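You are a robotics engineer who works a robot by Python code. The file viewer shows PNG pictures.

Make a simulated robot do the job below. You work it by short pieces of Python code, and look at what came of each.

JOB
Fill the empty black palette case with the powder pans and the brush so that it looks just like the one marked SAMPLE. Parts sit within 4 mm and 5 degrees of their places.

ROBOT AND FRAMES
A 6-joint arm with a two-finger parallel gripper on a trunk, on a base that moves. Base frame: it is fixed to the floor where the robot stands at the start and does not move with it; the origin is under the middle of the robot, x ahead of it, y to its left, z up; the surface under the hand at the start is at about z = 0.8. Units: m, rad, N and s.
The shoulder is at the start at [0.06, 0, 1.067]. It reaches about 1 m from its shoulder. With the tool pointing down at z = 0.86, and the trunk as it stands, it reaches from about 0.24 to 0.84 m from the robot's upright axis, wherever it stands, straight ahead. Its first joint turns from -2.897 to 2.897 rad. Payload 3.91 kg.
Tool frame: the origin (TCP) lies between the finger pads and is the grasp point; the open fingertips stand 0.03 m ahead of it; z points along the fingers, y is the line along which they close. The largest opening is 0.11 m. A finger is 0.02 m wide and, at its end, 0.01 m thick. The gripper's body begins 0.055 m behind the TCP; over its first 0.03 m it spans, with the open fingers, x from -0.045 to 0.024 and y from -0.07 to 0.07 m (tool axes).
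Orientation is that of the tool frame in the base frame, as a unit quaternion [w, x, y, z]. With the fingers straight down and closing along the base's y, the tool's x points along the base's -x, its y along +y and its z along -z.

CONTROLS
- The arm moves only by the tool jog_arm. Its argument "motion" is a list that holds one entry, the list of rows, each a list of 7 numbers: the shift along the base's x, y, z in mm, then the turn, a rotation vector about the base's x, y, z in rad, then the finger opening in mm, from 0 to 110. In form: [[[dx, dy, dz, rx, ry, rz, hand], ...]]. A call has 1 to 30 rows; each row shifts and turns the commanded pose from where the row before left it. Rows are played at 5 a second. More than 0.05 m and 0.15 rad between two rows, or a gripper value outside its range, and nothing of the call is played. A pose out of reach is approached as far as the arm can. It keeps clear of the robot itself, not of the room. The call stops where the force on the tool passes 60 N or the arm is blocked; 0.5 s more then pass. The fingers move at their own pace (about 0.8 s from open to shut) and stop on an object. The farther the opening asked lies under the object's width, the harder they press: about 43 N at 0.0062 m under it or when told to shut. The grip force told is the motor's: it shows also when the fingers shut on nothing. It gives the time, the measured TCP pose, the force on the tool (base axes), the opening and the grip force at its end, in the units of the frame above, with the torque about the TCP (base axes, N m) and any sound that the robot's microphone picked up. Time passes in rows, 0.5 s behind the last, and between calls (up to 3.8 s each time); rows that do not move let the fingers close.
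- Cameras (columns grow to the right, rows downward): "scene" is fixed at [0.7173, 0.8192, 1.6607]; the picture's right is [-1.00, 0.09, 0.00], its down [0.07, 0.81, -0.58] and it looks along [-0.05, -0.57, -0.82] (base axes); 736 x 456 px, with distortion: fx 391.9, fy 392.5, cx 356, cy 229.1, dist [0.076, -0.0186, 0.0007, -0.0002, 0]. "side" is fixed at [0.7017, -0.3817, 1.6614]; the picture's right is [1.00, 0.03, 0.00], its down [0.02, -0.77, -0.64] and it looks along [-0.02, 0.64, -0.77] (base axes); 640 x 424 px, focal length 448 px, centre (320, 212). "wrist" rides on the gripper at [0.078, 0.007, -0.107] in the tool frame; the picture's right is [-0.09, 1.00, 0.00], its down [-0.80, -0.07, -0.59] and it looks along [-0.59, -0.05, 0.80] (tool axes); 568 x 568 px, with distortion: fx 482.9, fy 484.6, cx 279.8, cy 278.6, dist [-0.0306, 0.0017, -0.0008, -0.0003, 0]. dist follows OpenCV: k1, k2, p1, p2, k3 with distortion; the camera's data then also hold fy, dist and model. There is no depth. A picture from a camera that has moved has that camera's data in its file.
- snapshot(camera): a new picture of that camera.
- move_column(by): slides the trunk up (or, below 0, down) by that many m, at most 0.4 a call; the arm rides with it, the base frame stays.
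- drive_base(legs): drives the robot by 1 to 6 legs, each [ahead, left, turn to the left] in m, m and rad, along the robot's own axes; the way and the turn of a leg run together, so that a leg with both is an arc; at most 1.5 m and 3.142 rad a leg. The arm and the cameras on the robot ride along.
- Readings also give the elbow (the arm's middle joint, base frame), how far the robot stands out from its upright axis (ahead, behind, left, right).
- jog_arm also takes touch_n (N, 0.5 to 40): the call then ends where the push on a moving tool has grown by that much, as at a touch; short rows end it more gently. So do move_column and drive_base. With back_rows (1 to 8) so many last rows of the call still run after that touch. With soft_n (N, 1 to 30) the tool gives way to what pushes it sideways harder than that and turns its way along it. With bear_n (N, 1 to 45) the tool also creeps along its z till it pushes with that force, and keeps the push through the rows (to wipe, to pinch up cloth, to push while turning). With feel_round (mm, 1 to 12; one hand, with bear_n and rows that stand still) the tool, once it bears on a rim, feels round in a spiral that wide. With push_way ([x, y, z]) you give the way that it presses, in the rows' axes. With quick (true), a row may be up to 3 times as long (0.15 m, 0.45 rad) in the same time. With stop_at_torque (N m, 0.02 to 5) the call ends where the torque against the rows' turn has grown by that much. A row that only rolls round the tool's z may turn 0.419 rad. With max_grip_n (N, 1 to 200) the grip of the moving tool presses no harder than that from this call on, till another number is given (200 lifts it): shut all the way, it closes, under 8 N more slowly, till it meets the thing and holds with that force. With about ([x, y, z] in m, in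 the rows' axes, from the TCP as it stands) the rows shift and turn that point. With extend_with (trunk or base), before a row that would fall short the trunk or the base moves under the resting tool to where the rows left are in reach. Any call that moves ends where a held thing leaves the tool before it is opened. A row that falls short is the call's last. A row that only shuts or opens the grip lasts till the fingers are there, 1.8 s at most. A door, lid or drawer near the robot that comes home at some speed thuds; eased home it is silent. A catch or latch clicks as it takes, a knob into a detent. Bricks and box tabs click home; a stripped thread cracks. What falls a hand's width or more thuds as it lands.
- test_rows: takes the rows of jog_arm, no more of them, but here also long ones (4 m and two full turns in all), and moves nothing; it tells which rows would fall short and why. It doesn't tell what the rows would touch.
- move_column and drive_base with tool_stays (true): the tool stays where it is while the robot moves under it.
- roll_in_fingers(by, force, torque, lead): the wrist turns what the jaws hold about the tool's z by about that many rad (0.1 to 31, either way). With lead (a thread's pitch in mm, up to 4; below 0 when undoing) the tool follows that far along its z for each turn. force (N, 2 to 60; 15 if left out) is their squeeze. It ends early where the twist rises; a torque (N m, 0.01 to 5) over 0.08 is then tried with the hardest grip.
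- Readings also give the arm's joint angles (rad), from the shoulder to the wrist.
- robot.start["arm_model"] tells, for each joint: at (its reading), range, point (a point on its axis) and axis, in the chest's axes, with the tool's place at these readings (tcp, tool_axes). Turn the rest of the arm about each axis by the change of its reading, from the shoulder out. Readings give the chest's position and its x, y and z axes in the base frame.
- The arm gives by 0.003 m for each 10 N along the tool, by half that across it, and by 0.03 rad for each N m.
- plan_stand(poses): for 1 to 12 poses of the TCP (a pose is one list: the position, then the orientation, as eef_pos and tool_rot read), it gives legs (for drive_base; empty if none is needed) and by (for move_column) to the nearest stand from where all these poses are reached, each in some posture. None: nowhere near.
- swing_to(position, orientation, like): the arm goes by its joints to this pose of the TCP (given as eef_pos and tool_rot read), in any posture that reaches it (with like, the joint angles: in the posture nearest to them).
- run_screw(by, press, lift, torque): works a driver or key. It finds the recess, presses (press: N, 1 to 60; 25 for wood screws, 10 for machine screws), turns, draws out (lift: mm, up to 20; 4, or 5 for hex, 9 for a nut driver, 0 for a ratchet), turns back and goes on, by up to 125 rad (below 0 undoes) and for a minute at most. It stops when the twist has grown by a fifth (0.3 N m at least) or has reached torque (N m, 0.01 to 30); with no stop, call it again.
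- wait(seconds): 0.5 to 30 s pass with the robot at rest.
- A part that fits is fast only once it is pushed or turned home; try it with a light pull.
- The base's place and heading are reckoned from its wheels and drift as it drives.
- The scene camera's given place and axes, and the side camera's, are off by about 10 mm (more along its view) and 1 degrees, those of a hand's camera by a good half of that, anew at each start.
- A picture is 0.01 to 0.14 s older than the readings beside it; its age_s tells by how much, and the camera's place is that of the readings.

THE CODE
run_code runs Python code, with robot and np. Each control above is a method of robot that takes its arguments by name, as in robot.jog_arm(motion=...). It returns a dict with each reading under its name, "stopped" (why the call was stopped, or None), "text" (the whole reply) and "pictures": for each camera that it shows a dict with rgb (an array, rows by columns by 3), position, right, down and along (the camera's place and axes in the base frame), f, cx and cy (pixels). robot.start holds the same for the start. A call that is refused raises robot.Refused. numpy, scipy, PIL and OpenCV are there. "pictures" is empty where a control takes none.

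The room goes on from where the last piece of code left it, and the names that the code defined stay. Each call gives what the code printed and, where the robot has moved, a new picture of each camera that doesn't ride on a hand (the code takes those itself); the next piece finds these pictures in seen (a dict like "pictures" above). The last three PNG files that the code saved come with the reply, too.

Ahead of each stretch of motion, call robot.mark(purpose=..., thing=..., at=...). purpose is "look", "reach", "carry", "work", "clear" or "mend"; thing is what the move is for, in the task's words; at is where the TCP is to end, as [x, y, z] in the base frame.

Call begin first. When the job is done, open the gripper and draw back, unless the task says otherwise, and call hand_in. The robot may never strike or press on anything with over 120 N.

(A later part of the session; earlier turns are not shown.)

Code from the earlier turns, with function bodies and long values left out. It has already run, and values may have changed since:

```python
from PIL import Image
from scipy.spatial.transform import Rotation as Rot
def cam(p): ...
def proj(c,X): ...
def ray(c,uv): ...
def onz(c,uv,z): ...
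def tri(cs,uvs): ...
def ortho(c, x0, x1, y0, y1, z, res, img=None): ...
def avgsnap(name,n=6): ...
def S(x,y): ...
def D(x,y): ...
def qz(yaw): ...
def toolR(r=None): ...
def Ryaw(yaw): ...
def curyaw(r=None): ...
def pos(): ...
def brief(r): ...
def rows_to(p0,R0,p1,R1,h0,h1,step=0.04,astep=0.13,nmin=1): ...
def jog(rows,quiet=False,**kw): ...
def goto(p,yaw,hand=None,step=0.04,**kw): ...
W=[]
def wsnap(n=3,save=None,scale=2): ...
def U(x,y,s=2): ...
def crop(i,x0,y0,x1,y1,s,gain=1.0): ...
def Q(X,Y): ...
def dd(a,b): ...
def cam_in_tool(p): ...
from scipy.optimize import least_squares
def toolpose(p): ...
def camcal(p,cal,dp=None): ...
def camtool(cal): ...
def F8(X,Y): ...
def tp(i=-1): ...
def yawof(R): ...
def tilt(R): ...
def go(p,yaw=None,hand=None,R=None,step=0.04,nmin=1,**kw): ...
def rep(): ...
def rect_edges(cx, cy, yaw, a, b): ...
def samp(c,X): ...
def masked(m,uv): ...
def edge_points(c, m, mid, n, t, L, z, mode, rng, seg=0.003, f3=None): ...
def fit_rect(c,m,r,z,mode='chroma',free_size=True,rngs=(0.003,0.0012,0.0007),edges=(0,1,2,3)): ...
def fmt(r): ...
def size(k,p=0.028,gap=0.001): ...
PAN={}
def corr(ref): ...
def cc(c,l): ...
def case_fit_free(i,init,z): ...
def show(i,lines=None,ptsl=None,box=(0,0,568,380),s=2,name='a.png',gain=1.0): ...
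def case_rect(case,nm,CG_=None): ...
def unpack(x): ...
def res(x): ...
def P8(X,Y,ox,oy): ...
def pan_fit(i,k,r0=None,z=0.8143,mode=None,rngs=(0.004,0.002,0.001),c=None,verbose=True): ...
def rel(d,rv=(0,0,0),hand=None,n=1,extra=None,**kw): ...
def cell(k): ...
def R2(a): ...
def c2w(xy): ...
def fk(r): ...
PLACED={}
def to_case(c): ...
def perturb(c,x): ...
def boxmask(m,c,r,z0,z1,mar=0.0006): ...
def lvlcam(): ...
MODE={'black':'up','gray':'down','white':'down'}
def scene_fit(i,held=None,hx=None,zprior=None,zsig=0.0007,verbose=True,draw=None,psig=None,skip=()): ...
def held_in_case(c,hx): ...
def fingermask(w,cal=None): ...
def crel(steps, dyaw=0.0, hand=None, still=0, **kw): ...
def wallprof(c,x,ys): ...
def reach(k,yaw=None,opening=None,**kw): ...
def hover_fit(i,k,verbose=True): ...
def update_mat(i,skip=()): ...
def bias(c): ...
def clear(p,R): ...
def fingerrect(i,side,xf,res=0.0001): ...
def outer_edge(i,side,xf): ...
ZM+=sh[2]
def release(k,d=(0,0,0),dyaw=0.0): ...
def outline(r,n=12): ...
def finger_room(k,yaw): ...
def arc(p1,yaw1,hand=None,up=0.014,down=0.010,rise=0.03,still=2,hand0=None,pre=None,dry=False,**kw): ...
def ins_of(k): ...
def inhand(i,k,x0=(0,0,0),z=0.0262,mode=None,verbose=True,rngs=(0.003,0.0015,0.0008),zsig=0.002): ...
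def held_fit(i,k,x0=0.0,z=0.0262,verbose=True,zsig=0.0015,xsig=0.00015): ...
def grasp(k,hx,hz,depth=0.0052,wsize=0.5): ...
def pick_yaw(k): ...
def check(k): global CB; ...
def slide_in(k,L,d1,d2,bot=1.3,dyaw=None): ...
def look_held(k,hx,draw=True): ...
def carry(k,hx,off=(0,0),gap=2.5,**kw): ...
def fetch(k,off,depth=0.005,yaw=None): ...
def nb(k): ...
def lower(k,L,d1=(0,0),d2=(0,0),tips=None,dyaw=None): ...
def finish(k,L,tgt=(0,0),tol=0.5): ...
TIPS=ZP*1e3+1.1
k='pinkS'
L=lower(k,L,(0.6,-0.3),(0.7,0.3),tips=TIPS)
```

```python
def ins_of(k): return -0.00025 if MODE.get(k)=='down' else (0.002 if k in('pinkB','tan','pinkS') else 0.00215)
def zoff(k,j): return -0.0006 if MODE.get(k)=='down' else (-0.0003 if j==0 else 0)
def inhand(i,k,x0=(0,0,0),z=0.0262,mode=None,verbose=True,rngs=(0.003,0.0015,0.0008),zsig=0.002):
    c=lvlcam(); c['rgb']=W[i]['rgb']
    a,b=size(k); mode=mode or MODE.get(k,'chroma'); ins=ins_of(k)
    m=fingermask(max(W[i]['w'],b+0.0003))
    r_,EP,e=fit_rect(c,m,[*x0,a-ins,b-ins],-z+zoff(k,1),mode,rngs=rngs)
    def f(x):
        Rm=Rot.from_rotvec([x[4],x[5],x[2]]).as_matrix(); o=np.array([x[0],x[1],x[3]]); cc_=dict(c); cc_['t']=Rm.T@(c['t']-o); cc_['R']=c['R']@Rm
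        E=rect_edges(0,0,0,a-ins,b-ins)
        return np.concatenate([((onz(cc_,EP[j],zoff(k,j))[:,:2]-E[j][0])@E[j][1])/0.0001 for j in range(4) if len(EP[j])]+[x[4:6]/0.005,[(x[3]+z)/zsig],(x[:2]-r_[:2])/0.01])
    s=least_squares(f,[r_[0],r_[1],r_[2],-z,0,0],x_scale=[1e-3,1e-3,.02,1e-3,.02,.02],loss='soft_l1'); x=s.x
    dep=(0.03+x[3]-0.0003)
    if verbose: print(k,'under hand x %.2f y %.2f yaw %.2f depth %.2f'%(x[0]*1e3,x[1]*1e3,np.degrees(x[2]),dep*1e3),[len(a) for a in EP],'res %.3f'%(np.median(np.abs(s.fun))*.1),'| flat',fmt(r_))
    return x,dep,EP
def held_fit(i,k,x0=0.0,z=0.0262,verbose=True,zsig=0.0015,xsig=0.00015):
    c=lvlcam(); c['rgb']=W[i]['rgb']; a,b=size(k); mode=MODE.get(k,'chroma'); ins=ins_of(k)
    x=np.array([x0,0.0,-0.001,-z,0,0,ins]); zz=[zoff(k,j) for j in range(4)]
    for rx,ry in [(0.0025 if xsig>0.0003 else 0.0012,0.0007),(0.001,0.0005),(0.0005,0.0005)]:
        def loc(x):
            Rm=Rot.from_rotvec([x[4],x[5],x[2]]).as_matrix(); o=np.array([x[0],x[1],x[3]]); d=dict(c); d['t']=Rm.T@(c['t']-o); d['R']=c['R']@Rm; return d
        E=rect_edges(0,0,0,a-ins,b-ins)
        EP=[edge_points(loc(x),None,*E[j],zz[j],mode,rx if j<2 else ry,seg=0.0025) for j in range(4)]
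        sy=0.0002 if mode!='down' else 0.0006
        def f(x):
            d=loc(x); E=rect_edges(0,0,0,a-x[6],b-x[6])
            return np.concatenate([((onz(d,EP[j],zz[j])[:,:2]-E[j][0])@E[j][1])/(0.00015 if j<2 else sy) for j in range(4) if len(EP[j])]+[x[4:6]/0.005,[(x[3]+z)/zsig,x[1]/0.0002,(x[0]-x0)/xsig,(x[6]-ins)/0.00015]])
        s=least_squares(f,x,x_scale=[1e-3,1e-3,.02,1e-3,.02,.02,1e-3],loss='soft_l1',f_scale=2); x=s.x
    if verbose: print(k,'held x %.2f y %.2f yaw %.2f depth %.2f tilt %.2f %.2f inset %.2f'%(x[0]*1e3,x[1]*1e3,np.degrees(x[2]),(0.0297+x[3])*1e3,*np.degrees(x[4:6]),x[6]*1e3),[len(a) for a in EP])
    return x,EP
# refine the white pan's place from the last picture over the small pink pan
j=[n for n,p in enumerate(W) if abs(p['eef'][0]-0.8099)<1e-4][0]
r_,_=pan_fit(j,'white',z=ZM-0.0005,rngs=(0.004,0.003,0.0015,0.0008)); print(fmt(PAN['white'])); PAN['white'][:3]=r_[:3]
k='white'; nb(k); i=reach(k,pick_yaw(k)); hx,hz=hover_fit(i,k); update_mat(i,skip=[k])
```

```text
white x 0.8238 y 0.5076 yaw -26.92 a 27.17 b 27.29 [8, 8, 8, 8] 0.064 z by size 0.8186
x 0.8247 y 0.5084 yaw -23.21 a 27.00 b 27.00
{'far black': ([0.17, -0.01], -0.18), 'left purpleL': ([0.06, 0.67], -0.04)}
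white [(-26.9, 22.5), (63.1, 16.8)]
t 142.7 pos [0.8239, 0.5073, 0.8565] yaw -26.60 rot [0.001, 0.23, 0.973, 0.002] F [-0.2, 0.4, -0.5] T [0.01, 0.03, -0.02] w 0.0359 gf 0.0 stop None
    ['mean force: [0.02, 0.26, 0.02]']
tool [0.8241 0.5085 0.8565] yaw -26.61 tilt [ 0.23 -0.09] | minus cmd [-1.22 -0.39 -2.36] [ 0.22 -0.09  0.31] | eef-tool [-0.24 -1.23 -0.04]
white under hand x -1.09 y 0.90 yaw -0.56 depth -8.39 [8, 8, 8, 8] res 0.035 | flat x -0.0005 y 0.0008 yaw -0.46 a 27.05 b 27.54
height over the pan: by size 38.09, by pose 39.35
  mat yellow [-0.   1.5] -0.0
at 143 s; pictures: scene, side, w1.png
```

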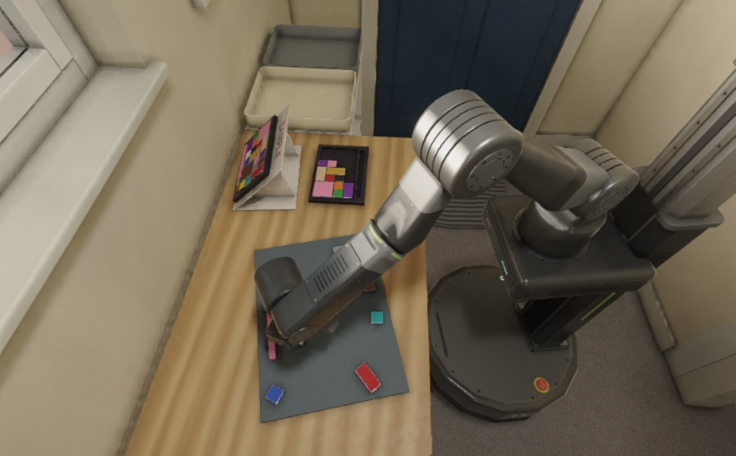

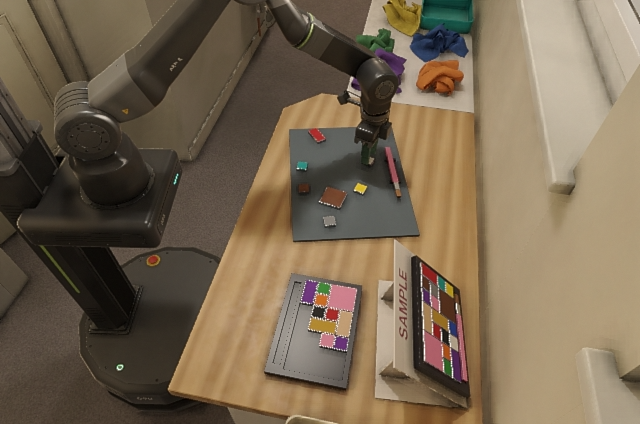

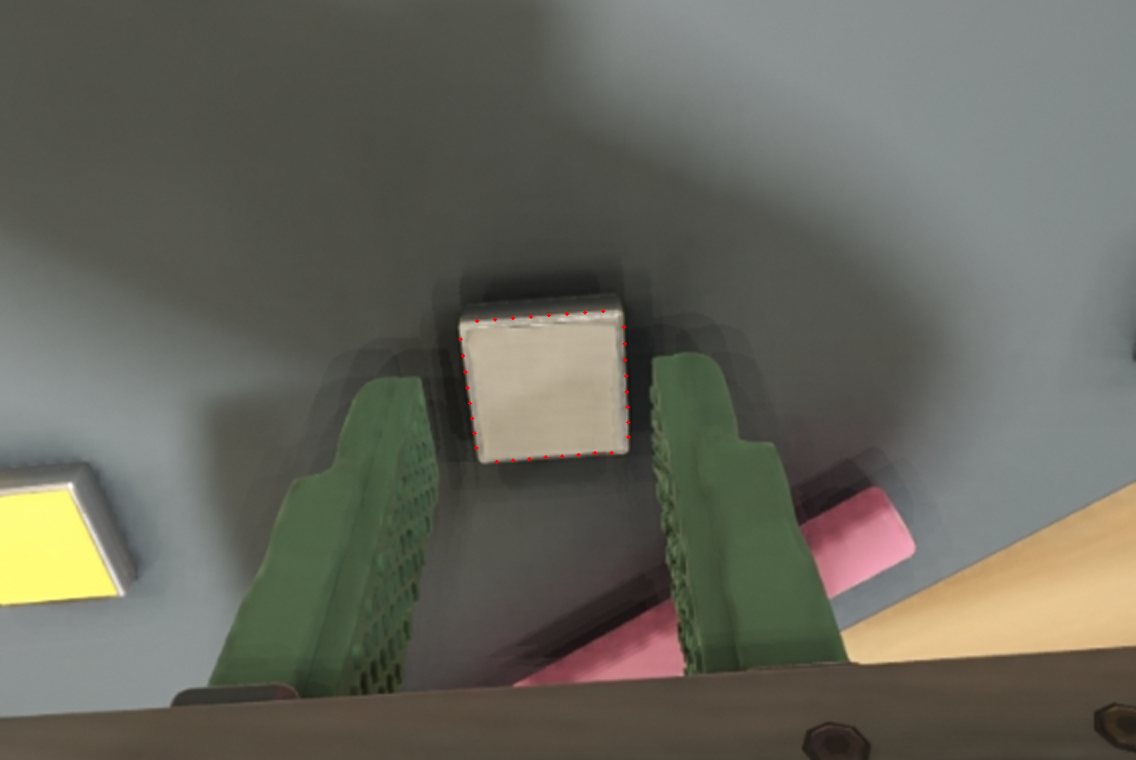

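```python
hx=grasp(k,hx,hz,depth=0.0044,wsize=0.15)
L=carry(k,hx,off=(-1.5,-0.7))
```

```text
t 145.0 pos [0.8228, 0.5088, 0.8431] yaw -27.07 rot [-0.002, 0.234, 0.972, 0.004] F [-0.4, -0.3, 1.1] T [0.01, 0.01, 0.04] w 0.0268 gf 12.7 stop None
    ['mean force: [-0.12, 0.12, 0.04]']
tool [0.8245 0.5095 0.8428] yaw -27.03 tilt [0.4  0.21] | minus cmd [-0.78 -0.45 -2.27] [0.4  0.21 0.45] | eef-tool [-1.67 -0.67  0.33]
white held x -0.60 y -0.03 yaw 0.28 depth 4.16 tilt -0.03 0.09 inset -0.12 [9, 9, 9, 7]
t 149.5 pos [0.6746, 0.061, 0.8554] yaw -10.33 rot [-0.001, 0.09, 0.996, 0.0] F [-0.1, 0.4, 0.4] T [-0.03, 0.01, 0.02] w 0.0268 gf 12.1 stop None
    ['mean force: [0.09, 0.16, 0.1]']
white held x -0.54 y 0.01 yaw -0.20 depth 4.16 tilt -0.02 0.18 inset -0.02 [9, 8, 4, 2]
tool in case [-42.45  27.11  40.72] yaw -0.24 tilt [ 0.39 -0.12] sd [0.19 0.37 0.43] zprior 40.67 r0:35:-0.07 o3:37:0.12 s0:47:0.01 s1:49:-0.13 s3:3:-0.00
    pinkB off cell [0.3  0.18] yaw -0.09 [0, 3]
    green off cell [ 0.3 -0.1] yaw -0.19 [0, 1, 2, 3]
    purpleL off cell [0.37 0.05] yaw 0.03 [0, 1, 3]
    redS off cell [0.43 0.69] yaw -0.25 [0, 2]
    black off cell [ 0.37 -0.11] yaw -0.31 [1, 2]
    gold off cell [0.24 0.06] yaw -0.06 [3]
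>> off cell [-0.92 -0.67] yaw -0.43 bottom 4.88 tips 10.72 bias [-1.88 -1.64 -2.28] 0.26
at 150 s; pictures: scene, side, w2.png, w1.png
```

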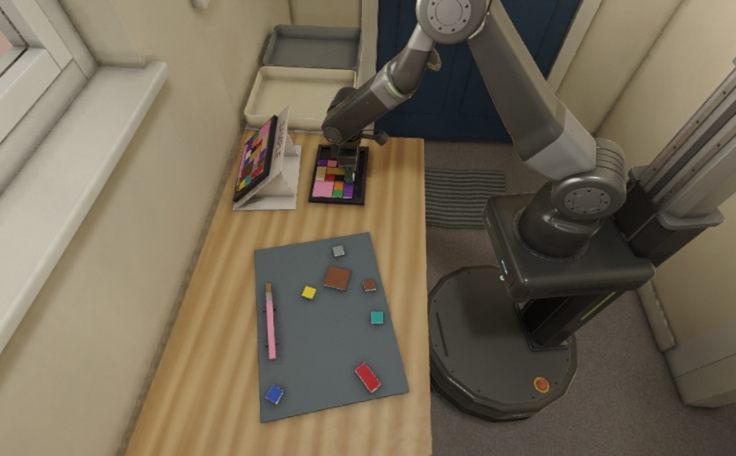

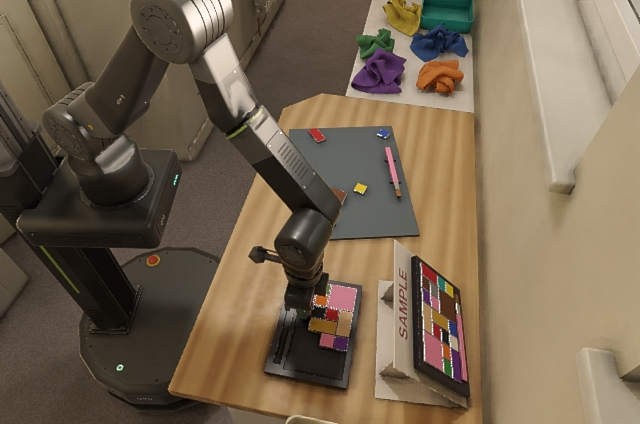

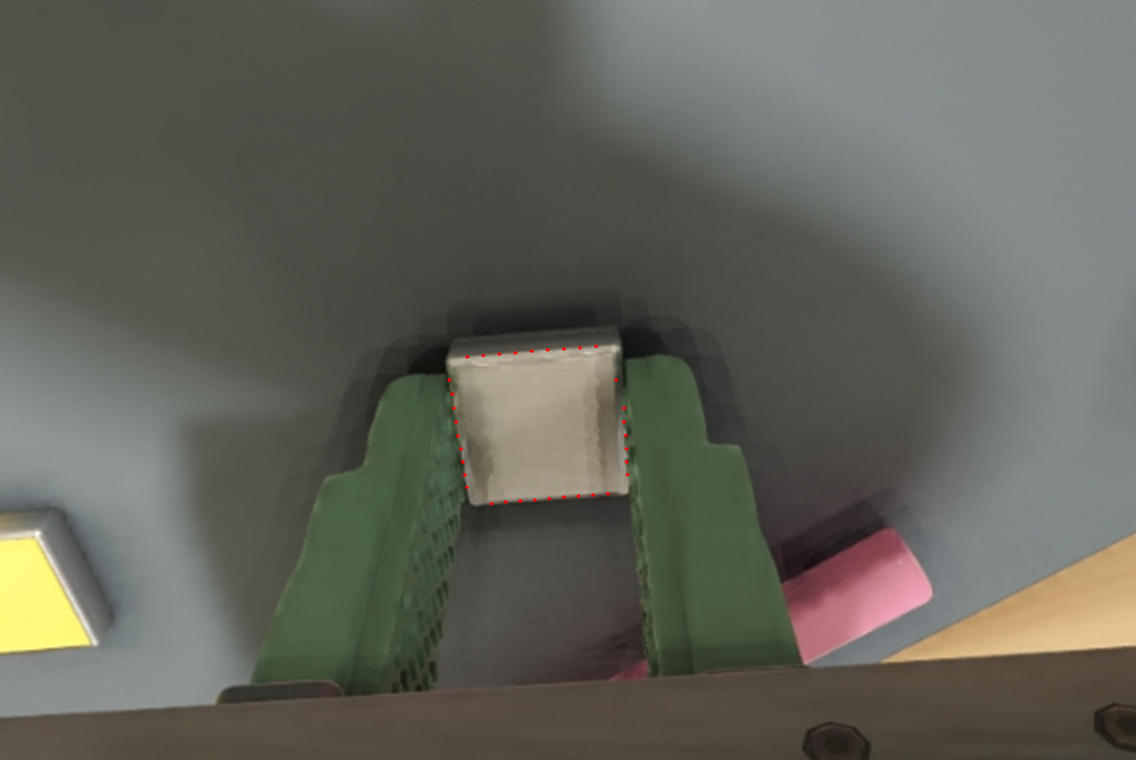

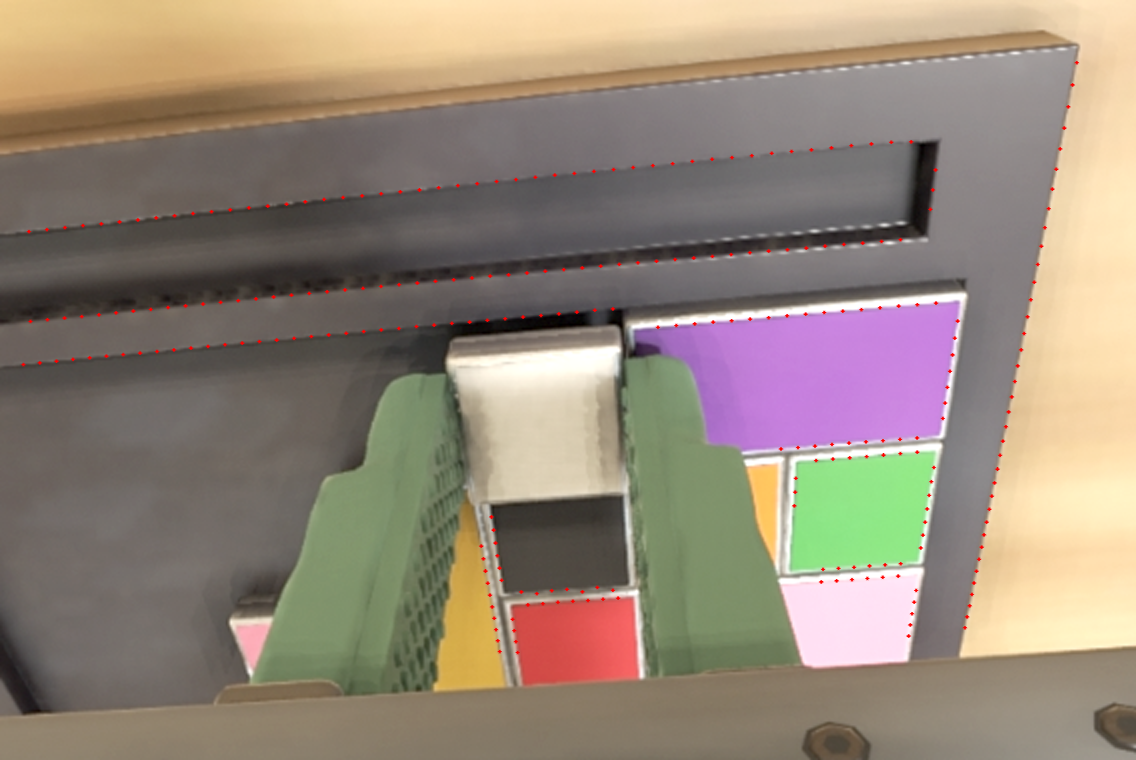

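```python
def slide_in(k,L,d1,d2,bot=1.4,dyaw=None):
    dz=bot-L['bot']
    for n_,(p_,js) in L['sn'].items():
        if len(js)>=3: PLACED[n_]=p_
    crel([(*d1,dz*0.3),(0,0,dz*0.45),(0,0,dz*0.25),(d2[0]*0.6,d2[1]*0.6,0),(d2[0]*0.4,d2[1]*0.4,0)],dyaw=-L['yaw'] if dyaw is None else dyaw,still=2,touch_n=5)
    return look_held(k,L['hx'])
L=slide_in(k,L,(0.1,0.1),(1.0,0.3),dyaw=np.radians(0.24))
Image.fromarray(crop(L['i'],190,130,360,290,6,1.3)).save('a.png')
```

```text
t 151.1 pos [0.6742, 0.0611, 0.8524] yaw -9.76 rot [-0.002, 0.085, 0.996, 0.002] F [-0.2, 0.9, 0.0] T [0.0, 0.01, -0.03] w 0.0268 gf 12.2 stop None
    ['mean force: [-0.1, 0.23, -0.53]']
white held x -0.48 y -0.03 yaw -0.04 depth 4.03 tilt -0.03 0.16 inset -0.03 [9, 9, 4, 3]
tool in case [-41.99  27.07  38.27] yaw 0.24 tilt [ 0.41 -0.04] sd [0.18 0.32 0.41] zprior 38.28 r0:24:-0.06 o3:37:0.08 s0:46:0.03 s1:49:-0.10 s3:3:0.02
    pinkB off cell [0.26 0.13] yaw -0.18 [0, 3]
    green off cell [ 0.3  -0.14] yaw -0.19 [0, 1, 2, 3]
    purpleL off cell [0.38 0.02] yaw -0.02 [0, 1, 3]
    redS off cell [0.45 0.68] yaw -0.26 [0, 2]
    black off cell [ 0.32 -0.12] yaw -0.26 [1, 2]
    gold off cell [0.24 0.07] yaw 0.01 [3]
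>> off cell [-0.45 -0.73] yaw 0.19 bottom 2.31 tips 8.27 bias [-2.59 -1.96 -1.26] 0.50
at 151 s; pictures: scene, side, w1.png, a.png
```

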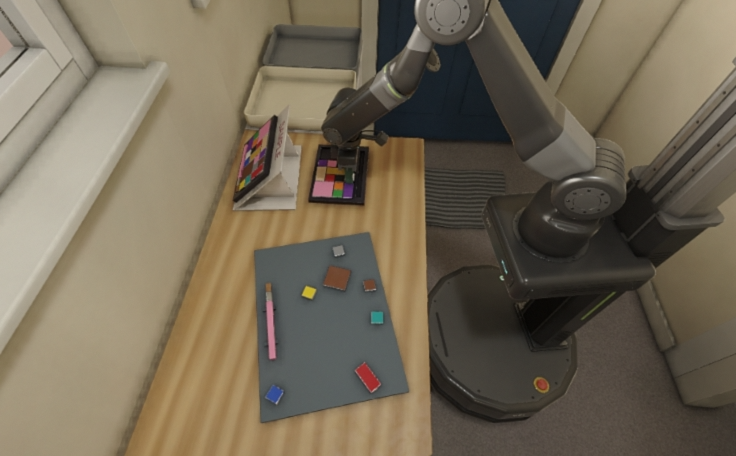

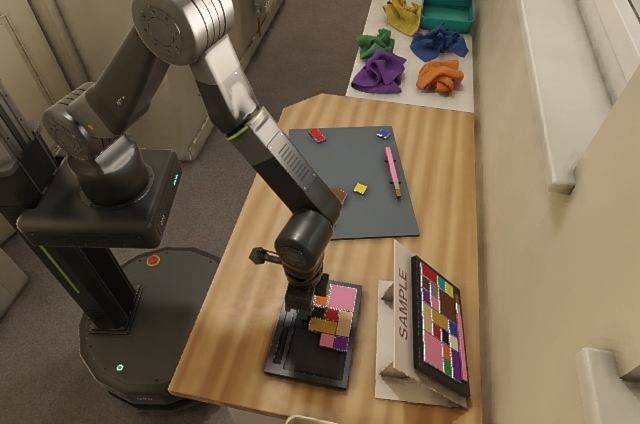

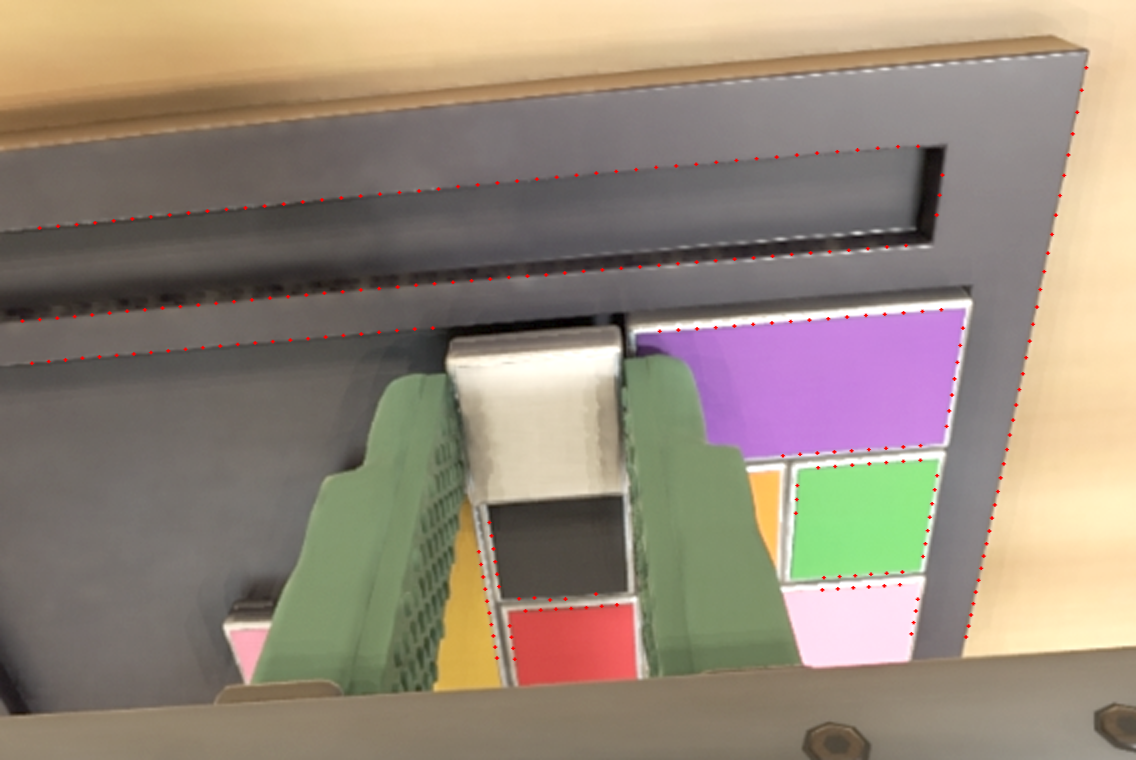

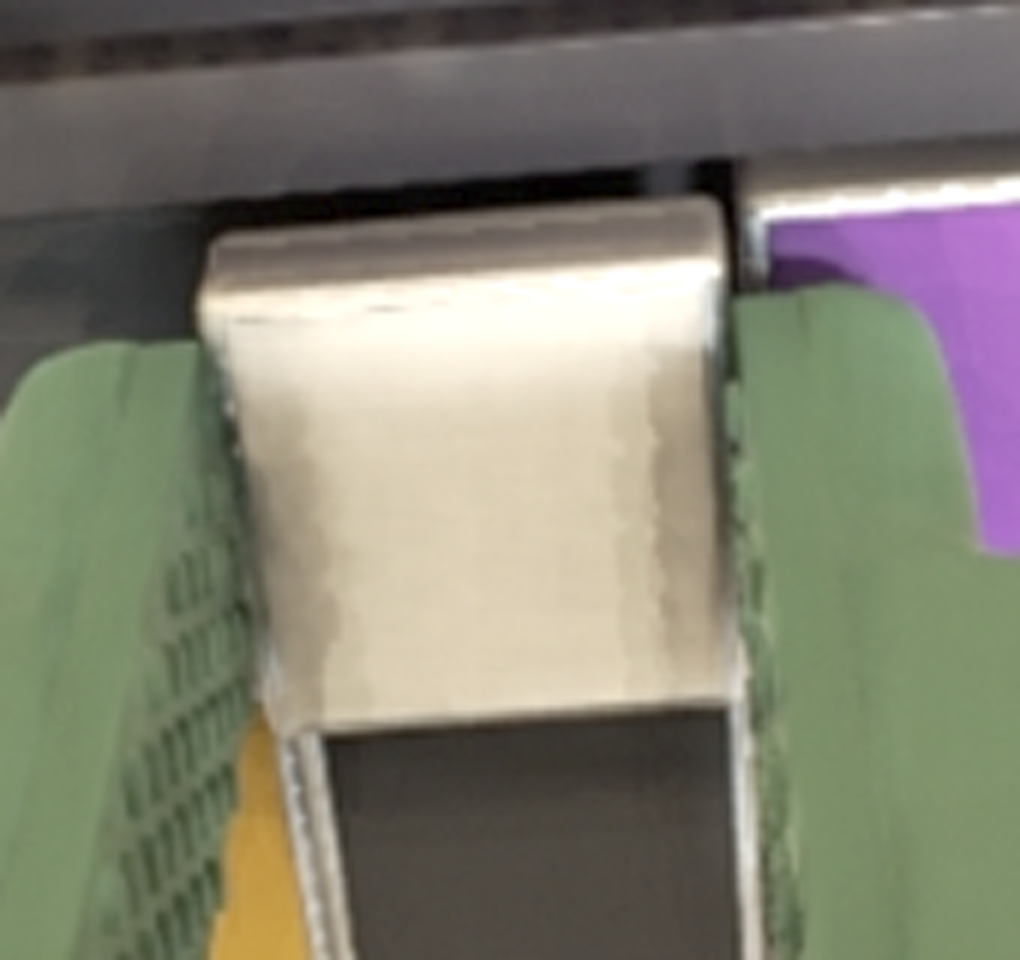

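```python
crel([(0.7,0.5,-0.5),(0,0,-1.2),(0,0,-1.0),(0,0,-0.5)],still=2,touch_n=4.5)
L=look_held(k,L['hx'])
Image.fromarray(crop(L['i'],190,130,360,290,6,1.3)).save('a.png')
```

```text
t 152.5 pos [0.6757, 0.0623, 0.8506] yaw -9.76 rot [-0.002, 0.085, 0.996, 0.002] F [-0.3, -0.8, -0.3] T [-0.01, -0.01, 0.01] w 0.0268 gf 12.3 stop None
    ['mean force: [-0.07, -0.08, -0.01]']
white held x -0.42 y -0.03 yaw -0.10 depth 3.93 tilt -0.02 0.15 inset -0.05 [9, 9, 4, 3]
tool in case [-40.62  28.09  35.57] yaw 0.26 tilt [ 0.51 -0.01] sd [0.18 0.32 0.41] zprior 35.62 r0:23:-0.05 o3:36:0.08 s0:45:-0.01 s1:48:-0.11 s3:3:0.01
    pinkB off cell [0.23 0.17] yaw 0.02 [0, 3]
    green off cell [ 0.28 -0.15] yaw -0.32 [0, 1, 2, 3]
    purpleL off cell [0.38 0.03] yaw -0.02 [0, 1, 3]
    redS off cell [0.39 0.67] yaw -0.25 [0, 2]
    black off cell [ 1.39 -0.16] yaw -0.08 [1, 2]
    gold off cell [0.24 0.11] yaw 0.02 [3]
>> off cell [0.96 0.34] yaw 0.16 bottom -0.50 tips 5.57 bias [-1.84 -1.57 -0.75] 0.53
at 153 s; pictures: scene, side, w1.png, a.png
```

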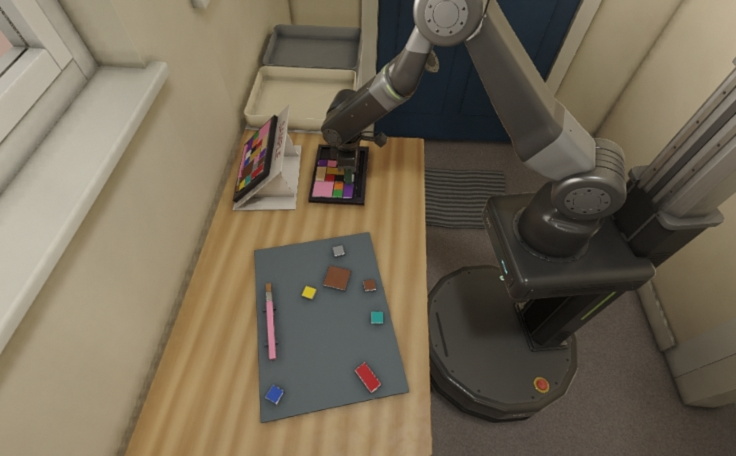

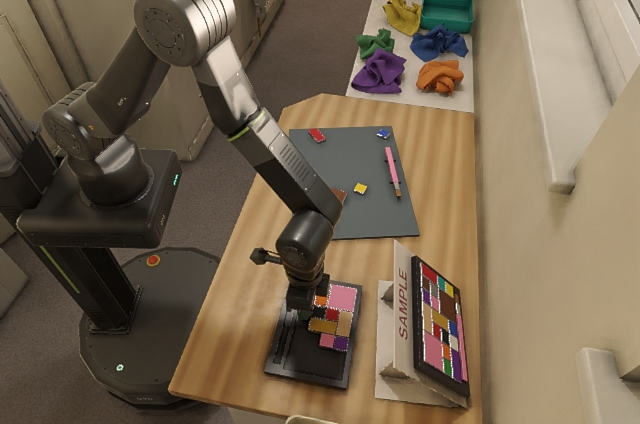

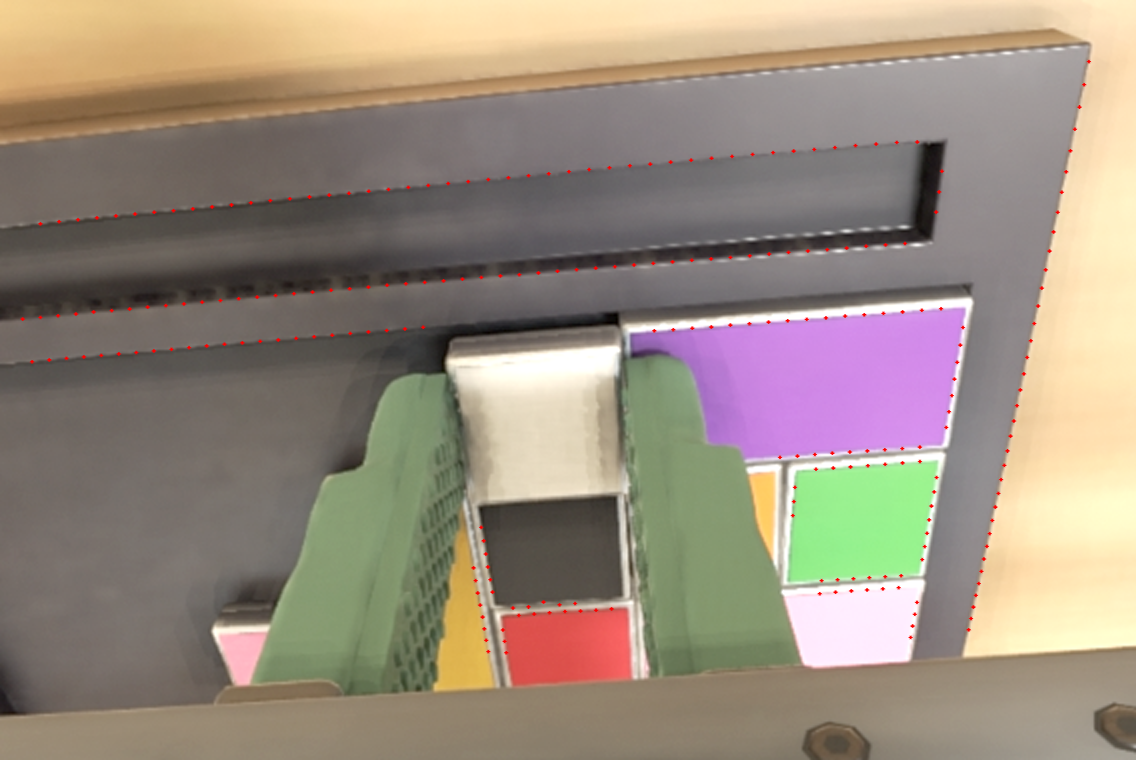

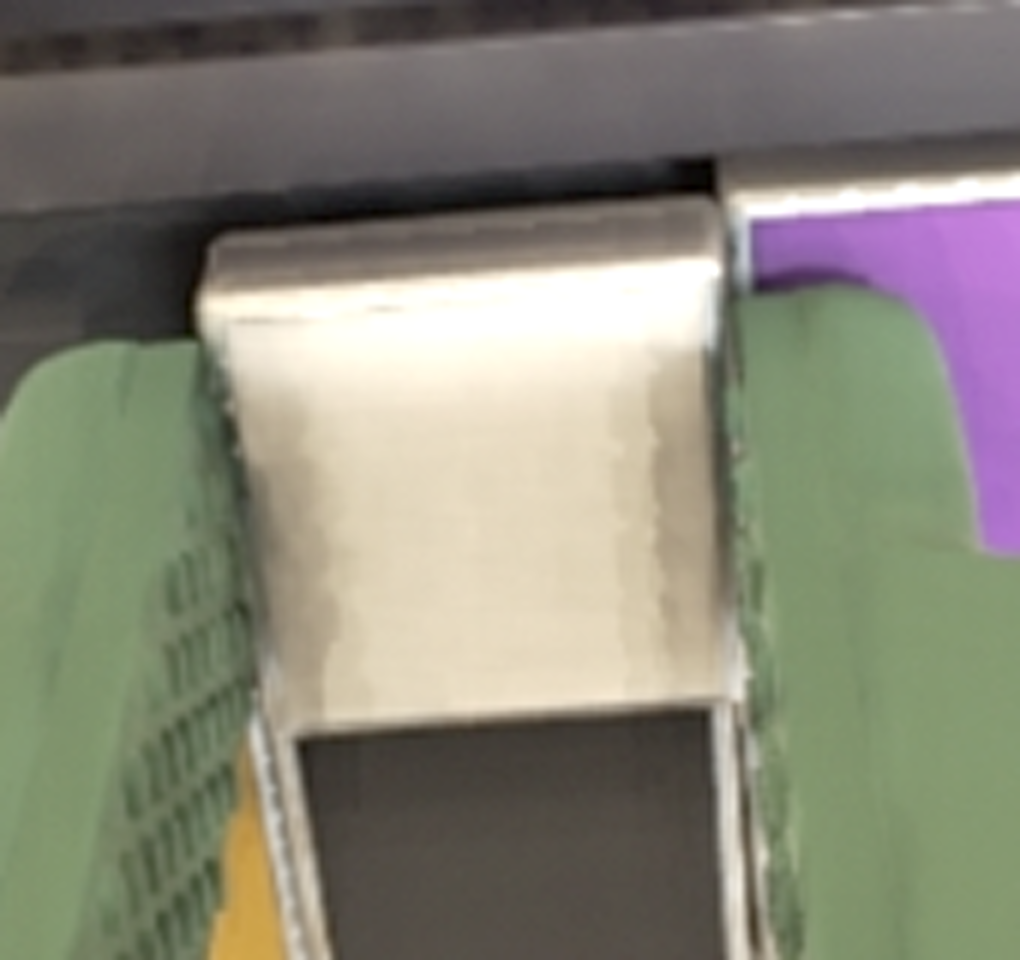

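```python
c=release(k)
import shutil; shutil.copy('w1.png','a.png')
```

```text
t 153.3 pos [0.6764, 0.0633, 0.8512] yaw -9.76 rot [-0.003, 0.085, 0.996, 0.002] F [0.2, 0.4, -0.2] T [0.01, 0.0, 0.01] w 0.0326 gf 0.0 stop None
    ['mean force: [-0.14, 0.13, 0.13]']
tool in case [-39.81  28.82  36.06] yaw 0.13 tilt [ 0.13 -0.19] sd [0.13 0.23 0.36] zprior 35.79 r0:23:-0.09 o3:37:0.04 s0:45:0.05 s1:47:-0.10 s3:3:0.04
    pinkB off cell [0.33 0.2 ] yaw -0.04 [0, 2, 3]
    green off cell [ 0.34 -0.18] yaw -0.15 [0, 1, 3]
    purpleL off cell [0.39 0.08] yaw 0.01 [0, 1, 3]
    redS off cell [0.86 0.51] yaw -0.14 [0, 2, 3]
    black off cell [ 0.17 -0.23] yaw -0.13 [2, 3]
    gold off cell [ 0.24 -0.05] yaw -0.07 [3]
    white off cell [ 0.44 -0.03] yaw 1.17 [0, 1, 3]
bias [-0.91 -0.99 -0.26]
at 153 s; pictures: scene, side, w1.png, a.png
```

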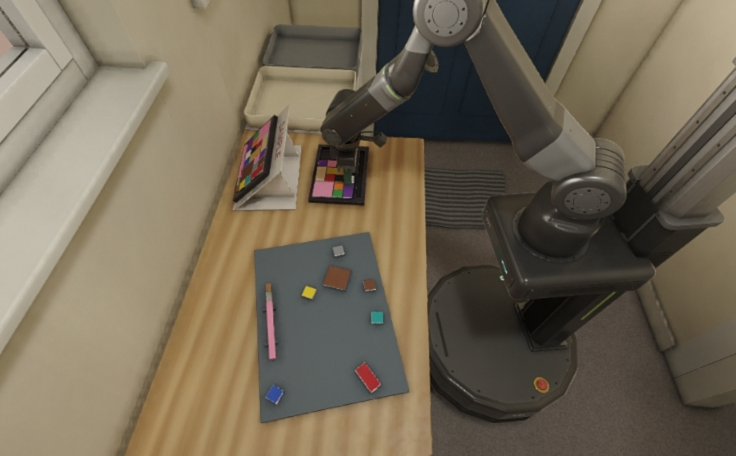

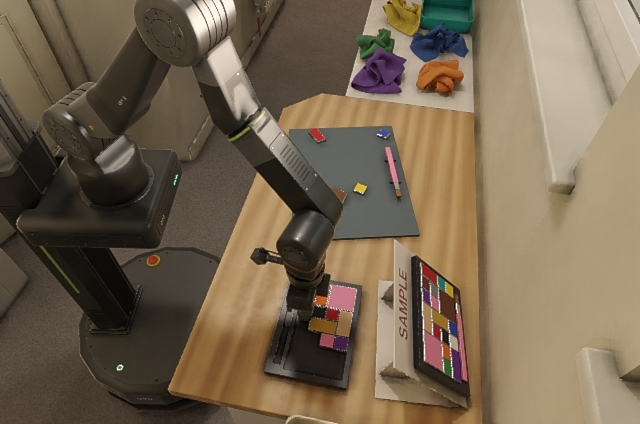

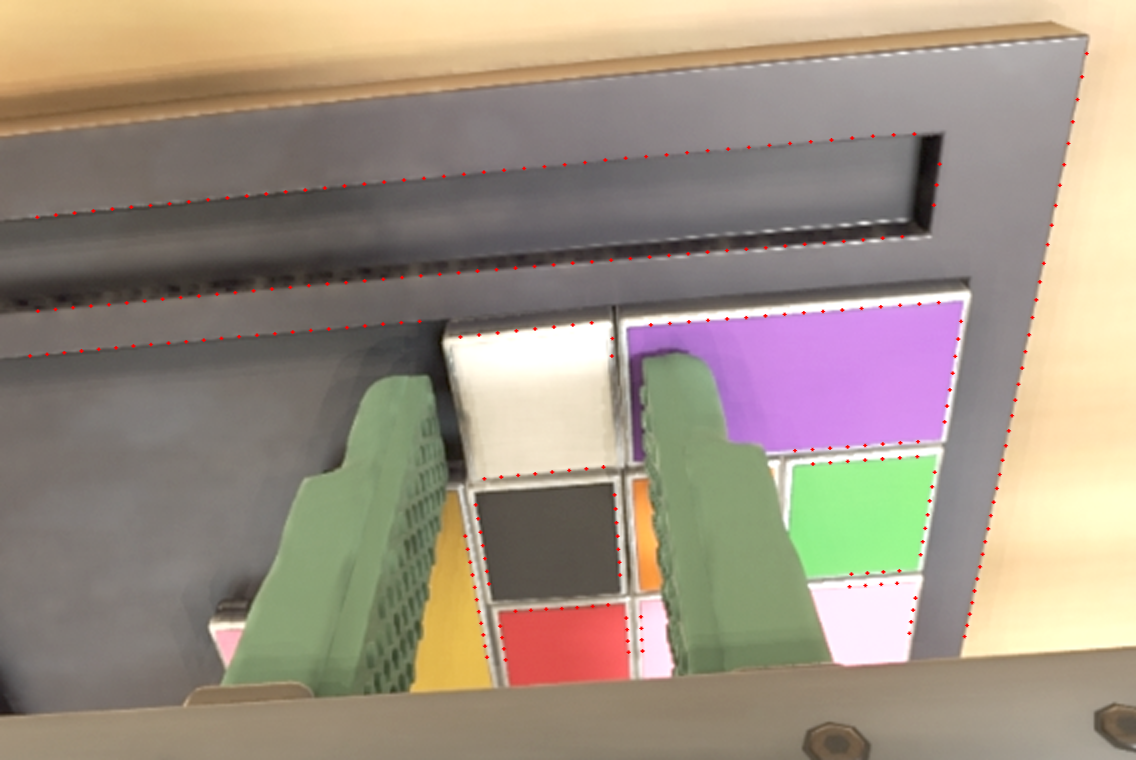

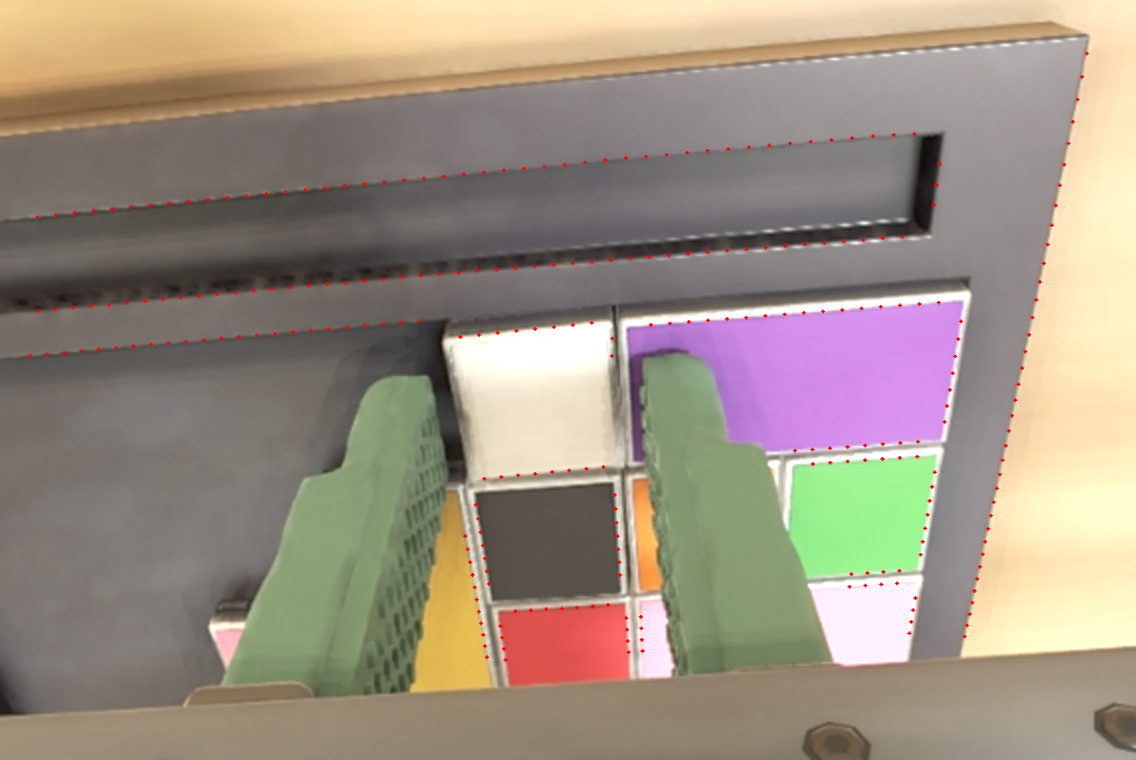

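```python
PLACED['black'][0]=cell('black')[0]+0.0012
c,sn=scene_fit(len(W)-1,verbose=False); PLACED['black']=sn['black'][0]; print((sn['black'][0][:2]-cell('black'))*1e3,sn['black'][1])
CB=np.array([-0.0020,-0.0015,-0.0009])
k='blue'; nb(k); L=fetch(k,(-1.3,-1.2),depth=0.0044)
```

```text
[ 1.1468947  -0.34894968] [0, 1, 2, 3]
{'far gold': ([0.24, 0.3], -0.16), 'left white': ([0.44, -0.03], 1.17)}
blue [(-39.1, 40.5), (50.9, 40.8)]
t 158.1 pos [0.8737, 0.6189, 0.8573] yaw -39.05 rot [-0.001, 0.334, 0.942, 0.003] F [0.1, 0.2, -0.5] T [-0.02, 0.01, 0.03] w 0.0357 gf 0.0 stop None
    ['mean force: [0.13, 0.03, 0.05]']
tool [0.8762 0.6196 0.8571] yaw -39.02 tilt [ 0.37 -0.12] | minus cmd [ 1.32 -0.72 -1.83] [ 0.37 -0.13  0.11] | eef-tool [-2.45 -0.74  0.23]
blue under hand x -1.89 y -0.83 yaw 5.28 depth -9.68 [7, 7, 7, 7] res 0.025 | flat x -0.0018 y -0.0009 yaw 5.33 a 24.91 b 24.97
height over the pan: by size 39.38, by pose 39.79
t 160.1 pos [0.8725, 0.6216, 0.8442] yaw -33.83 rot [0.001, 0.291, 0.957, 0.0] F [0.5, 0.6, 0.8] T [0.01, 0.03, 0.02] w 0.0266 gf 11.2 stop None
    ['mean force: [0.0, 0.01, 0.48]']
tool [0.8739 0.6212 0.8431] yaw -33.84 tilt [-0.06 -0.16] | minus cmd [ 0.98  0.39 -1.5 ] [-0.06 -0.16  0.01] | eef-tool [-1.39  0.37  1.08]
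blue held x -0.33 y 0.00 yaw -0.14 depth 4.45 tilt -0.08 0.33 inset 2.09 [8, 8, 7, 7]
t 165.3 pos [0.6686, 0.0336, 0.8557] yaw -9.87 rot [-0.001, 0.086, 0.996, 0.001] F [-0.3, 0.4, -0.6] T [-0.02, 0.0, 0.0] w 0.0266 gf 11.3 stop None
    ['mean force: [0.16, 0.14, 0.07]']
blue held x -0.34 y 0.10 yaw -0.04 depth 2.87 tilt 0.04 -0.18 inset 2.20 [8, 8, 8, 8]
tool in case [-42.26  -0.79  40.99] yaw 0.14 tilt [0.4  0.01] sd [0.1  0.21 0.17] zprior 41.27 r0:34:-0.03 r2:18:0.12 o2:10:-0.06 o3:8:0.22 s0:56:0.00 s1:58:-0.07
    pinkB off cell [0.24 0.15] yaw -0.12 [0, 3]
    green off cell [ 0.41 -0.17] yaw -0.15 [0, 1, 2, 3]
    orange off cell [ 0.66 -0.19] yaw 0.51 [0, 1, 2, 3]
    purpleL off cell [0.48 0.09] yaw -0.13 [0, 1, 2, 3]
    gold off cell [0.24 0.15] yaw -0.05 [2]
    pinkS off cell [ 0.45 -0.07] yaw -0.22 [3]
    white off cell [ 0.73 -0.24] yaw 1.38 [0, 3]
>> off cell [-0.6  -0.46] yaw 0.10 bottom 3.87 tips 10.99 bias [-1.23 -1.22 -2.15] 0.22
at 165 s; pictures: scene, side, w0.png, w2.png, w1.png
```

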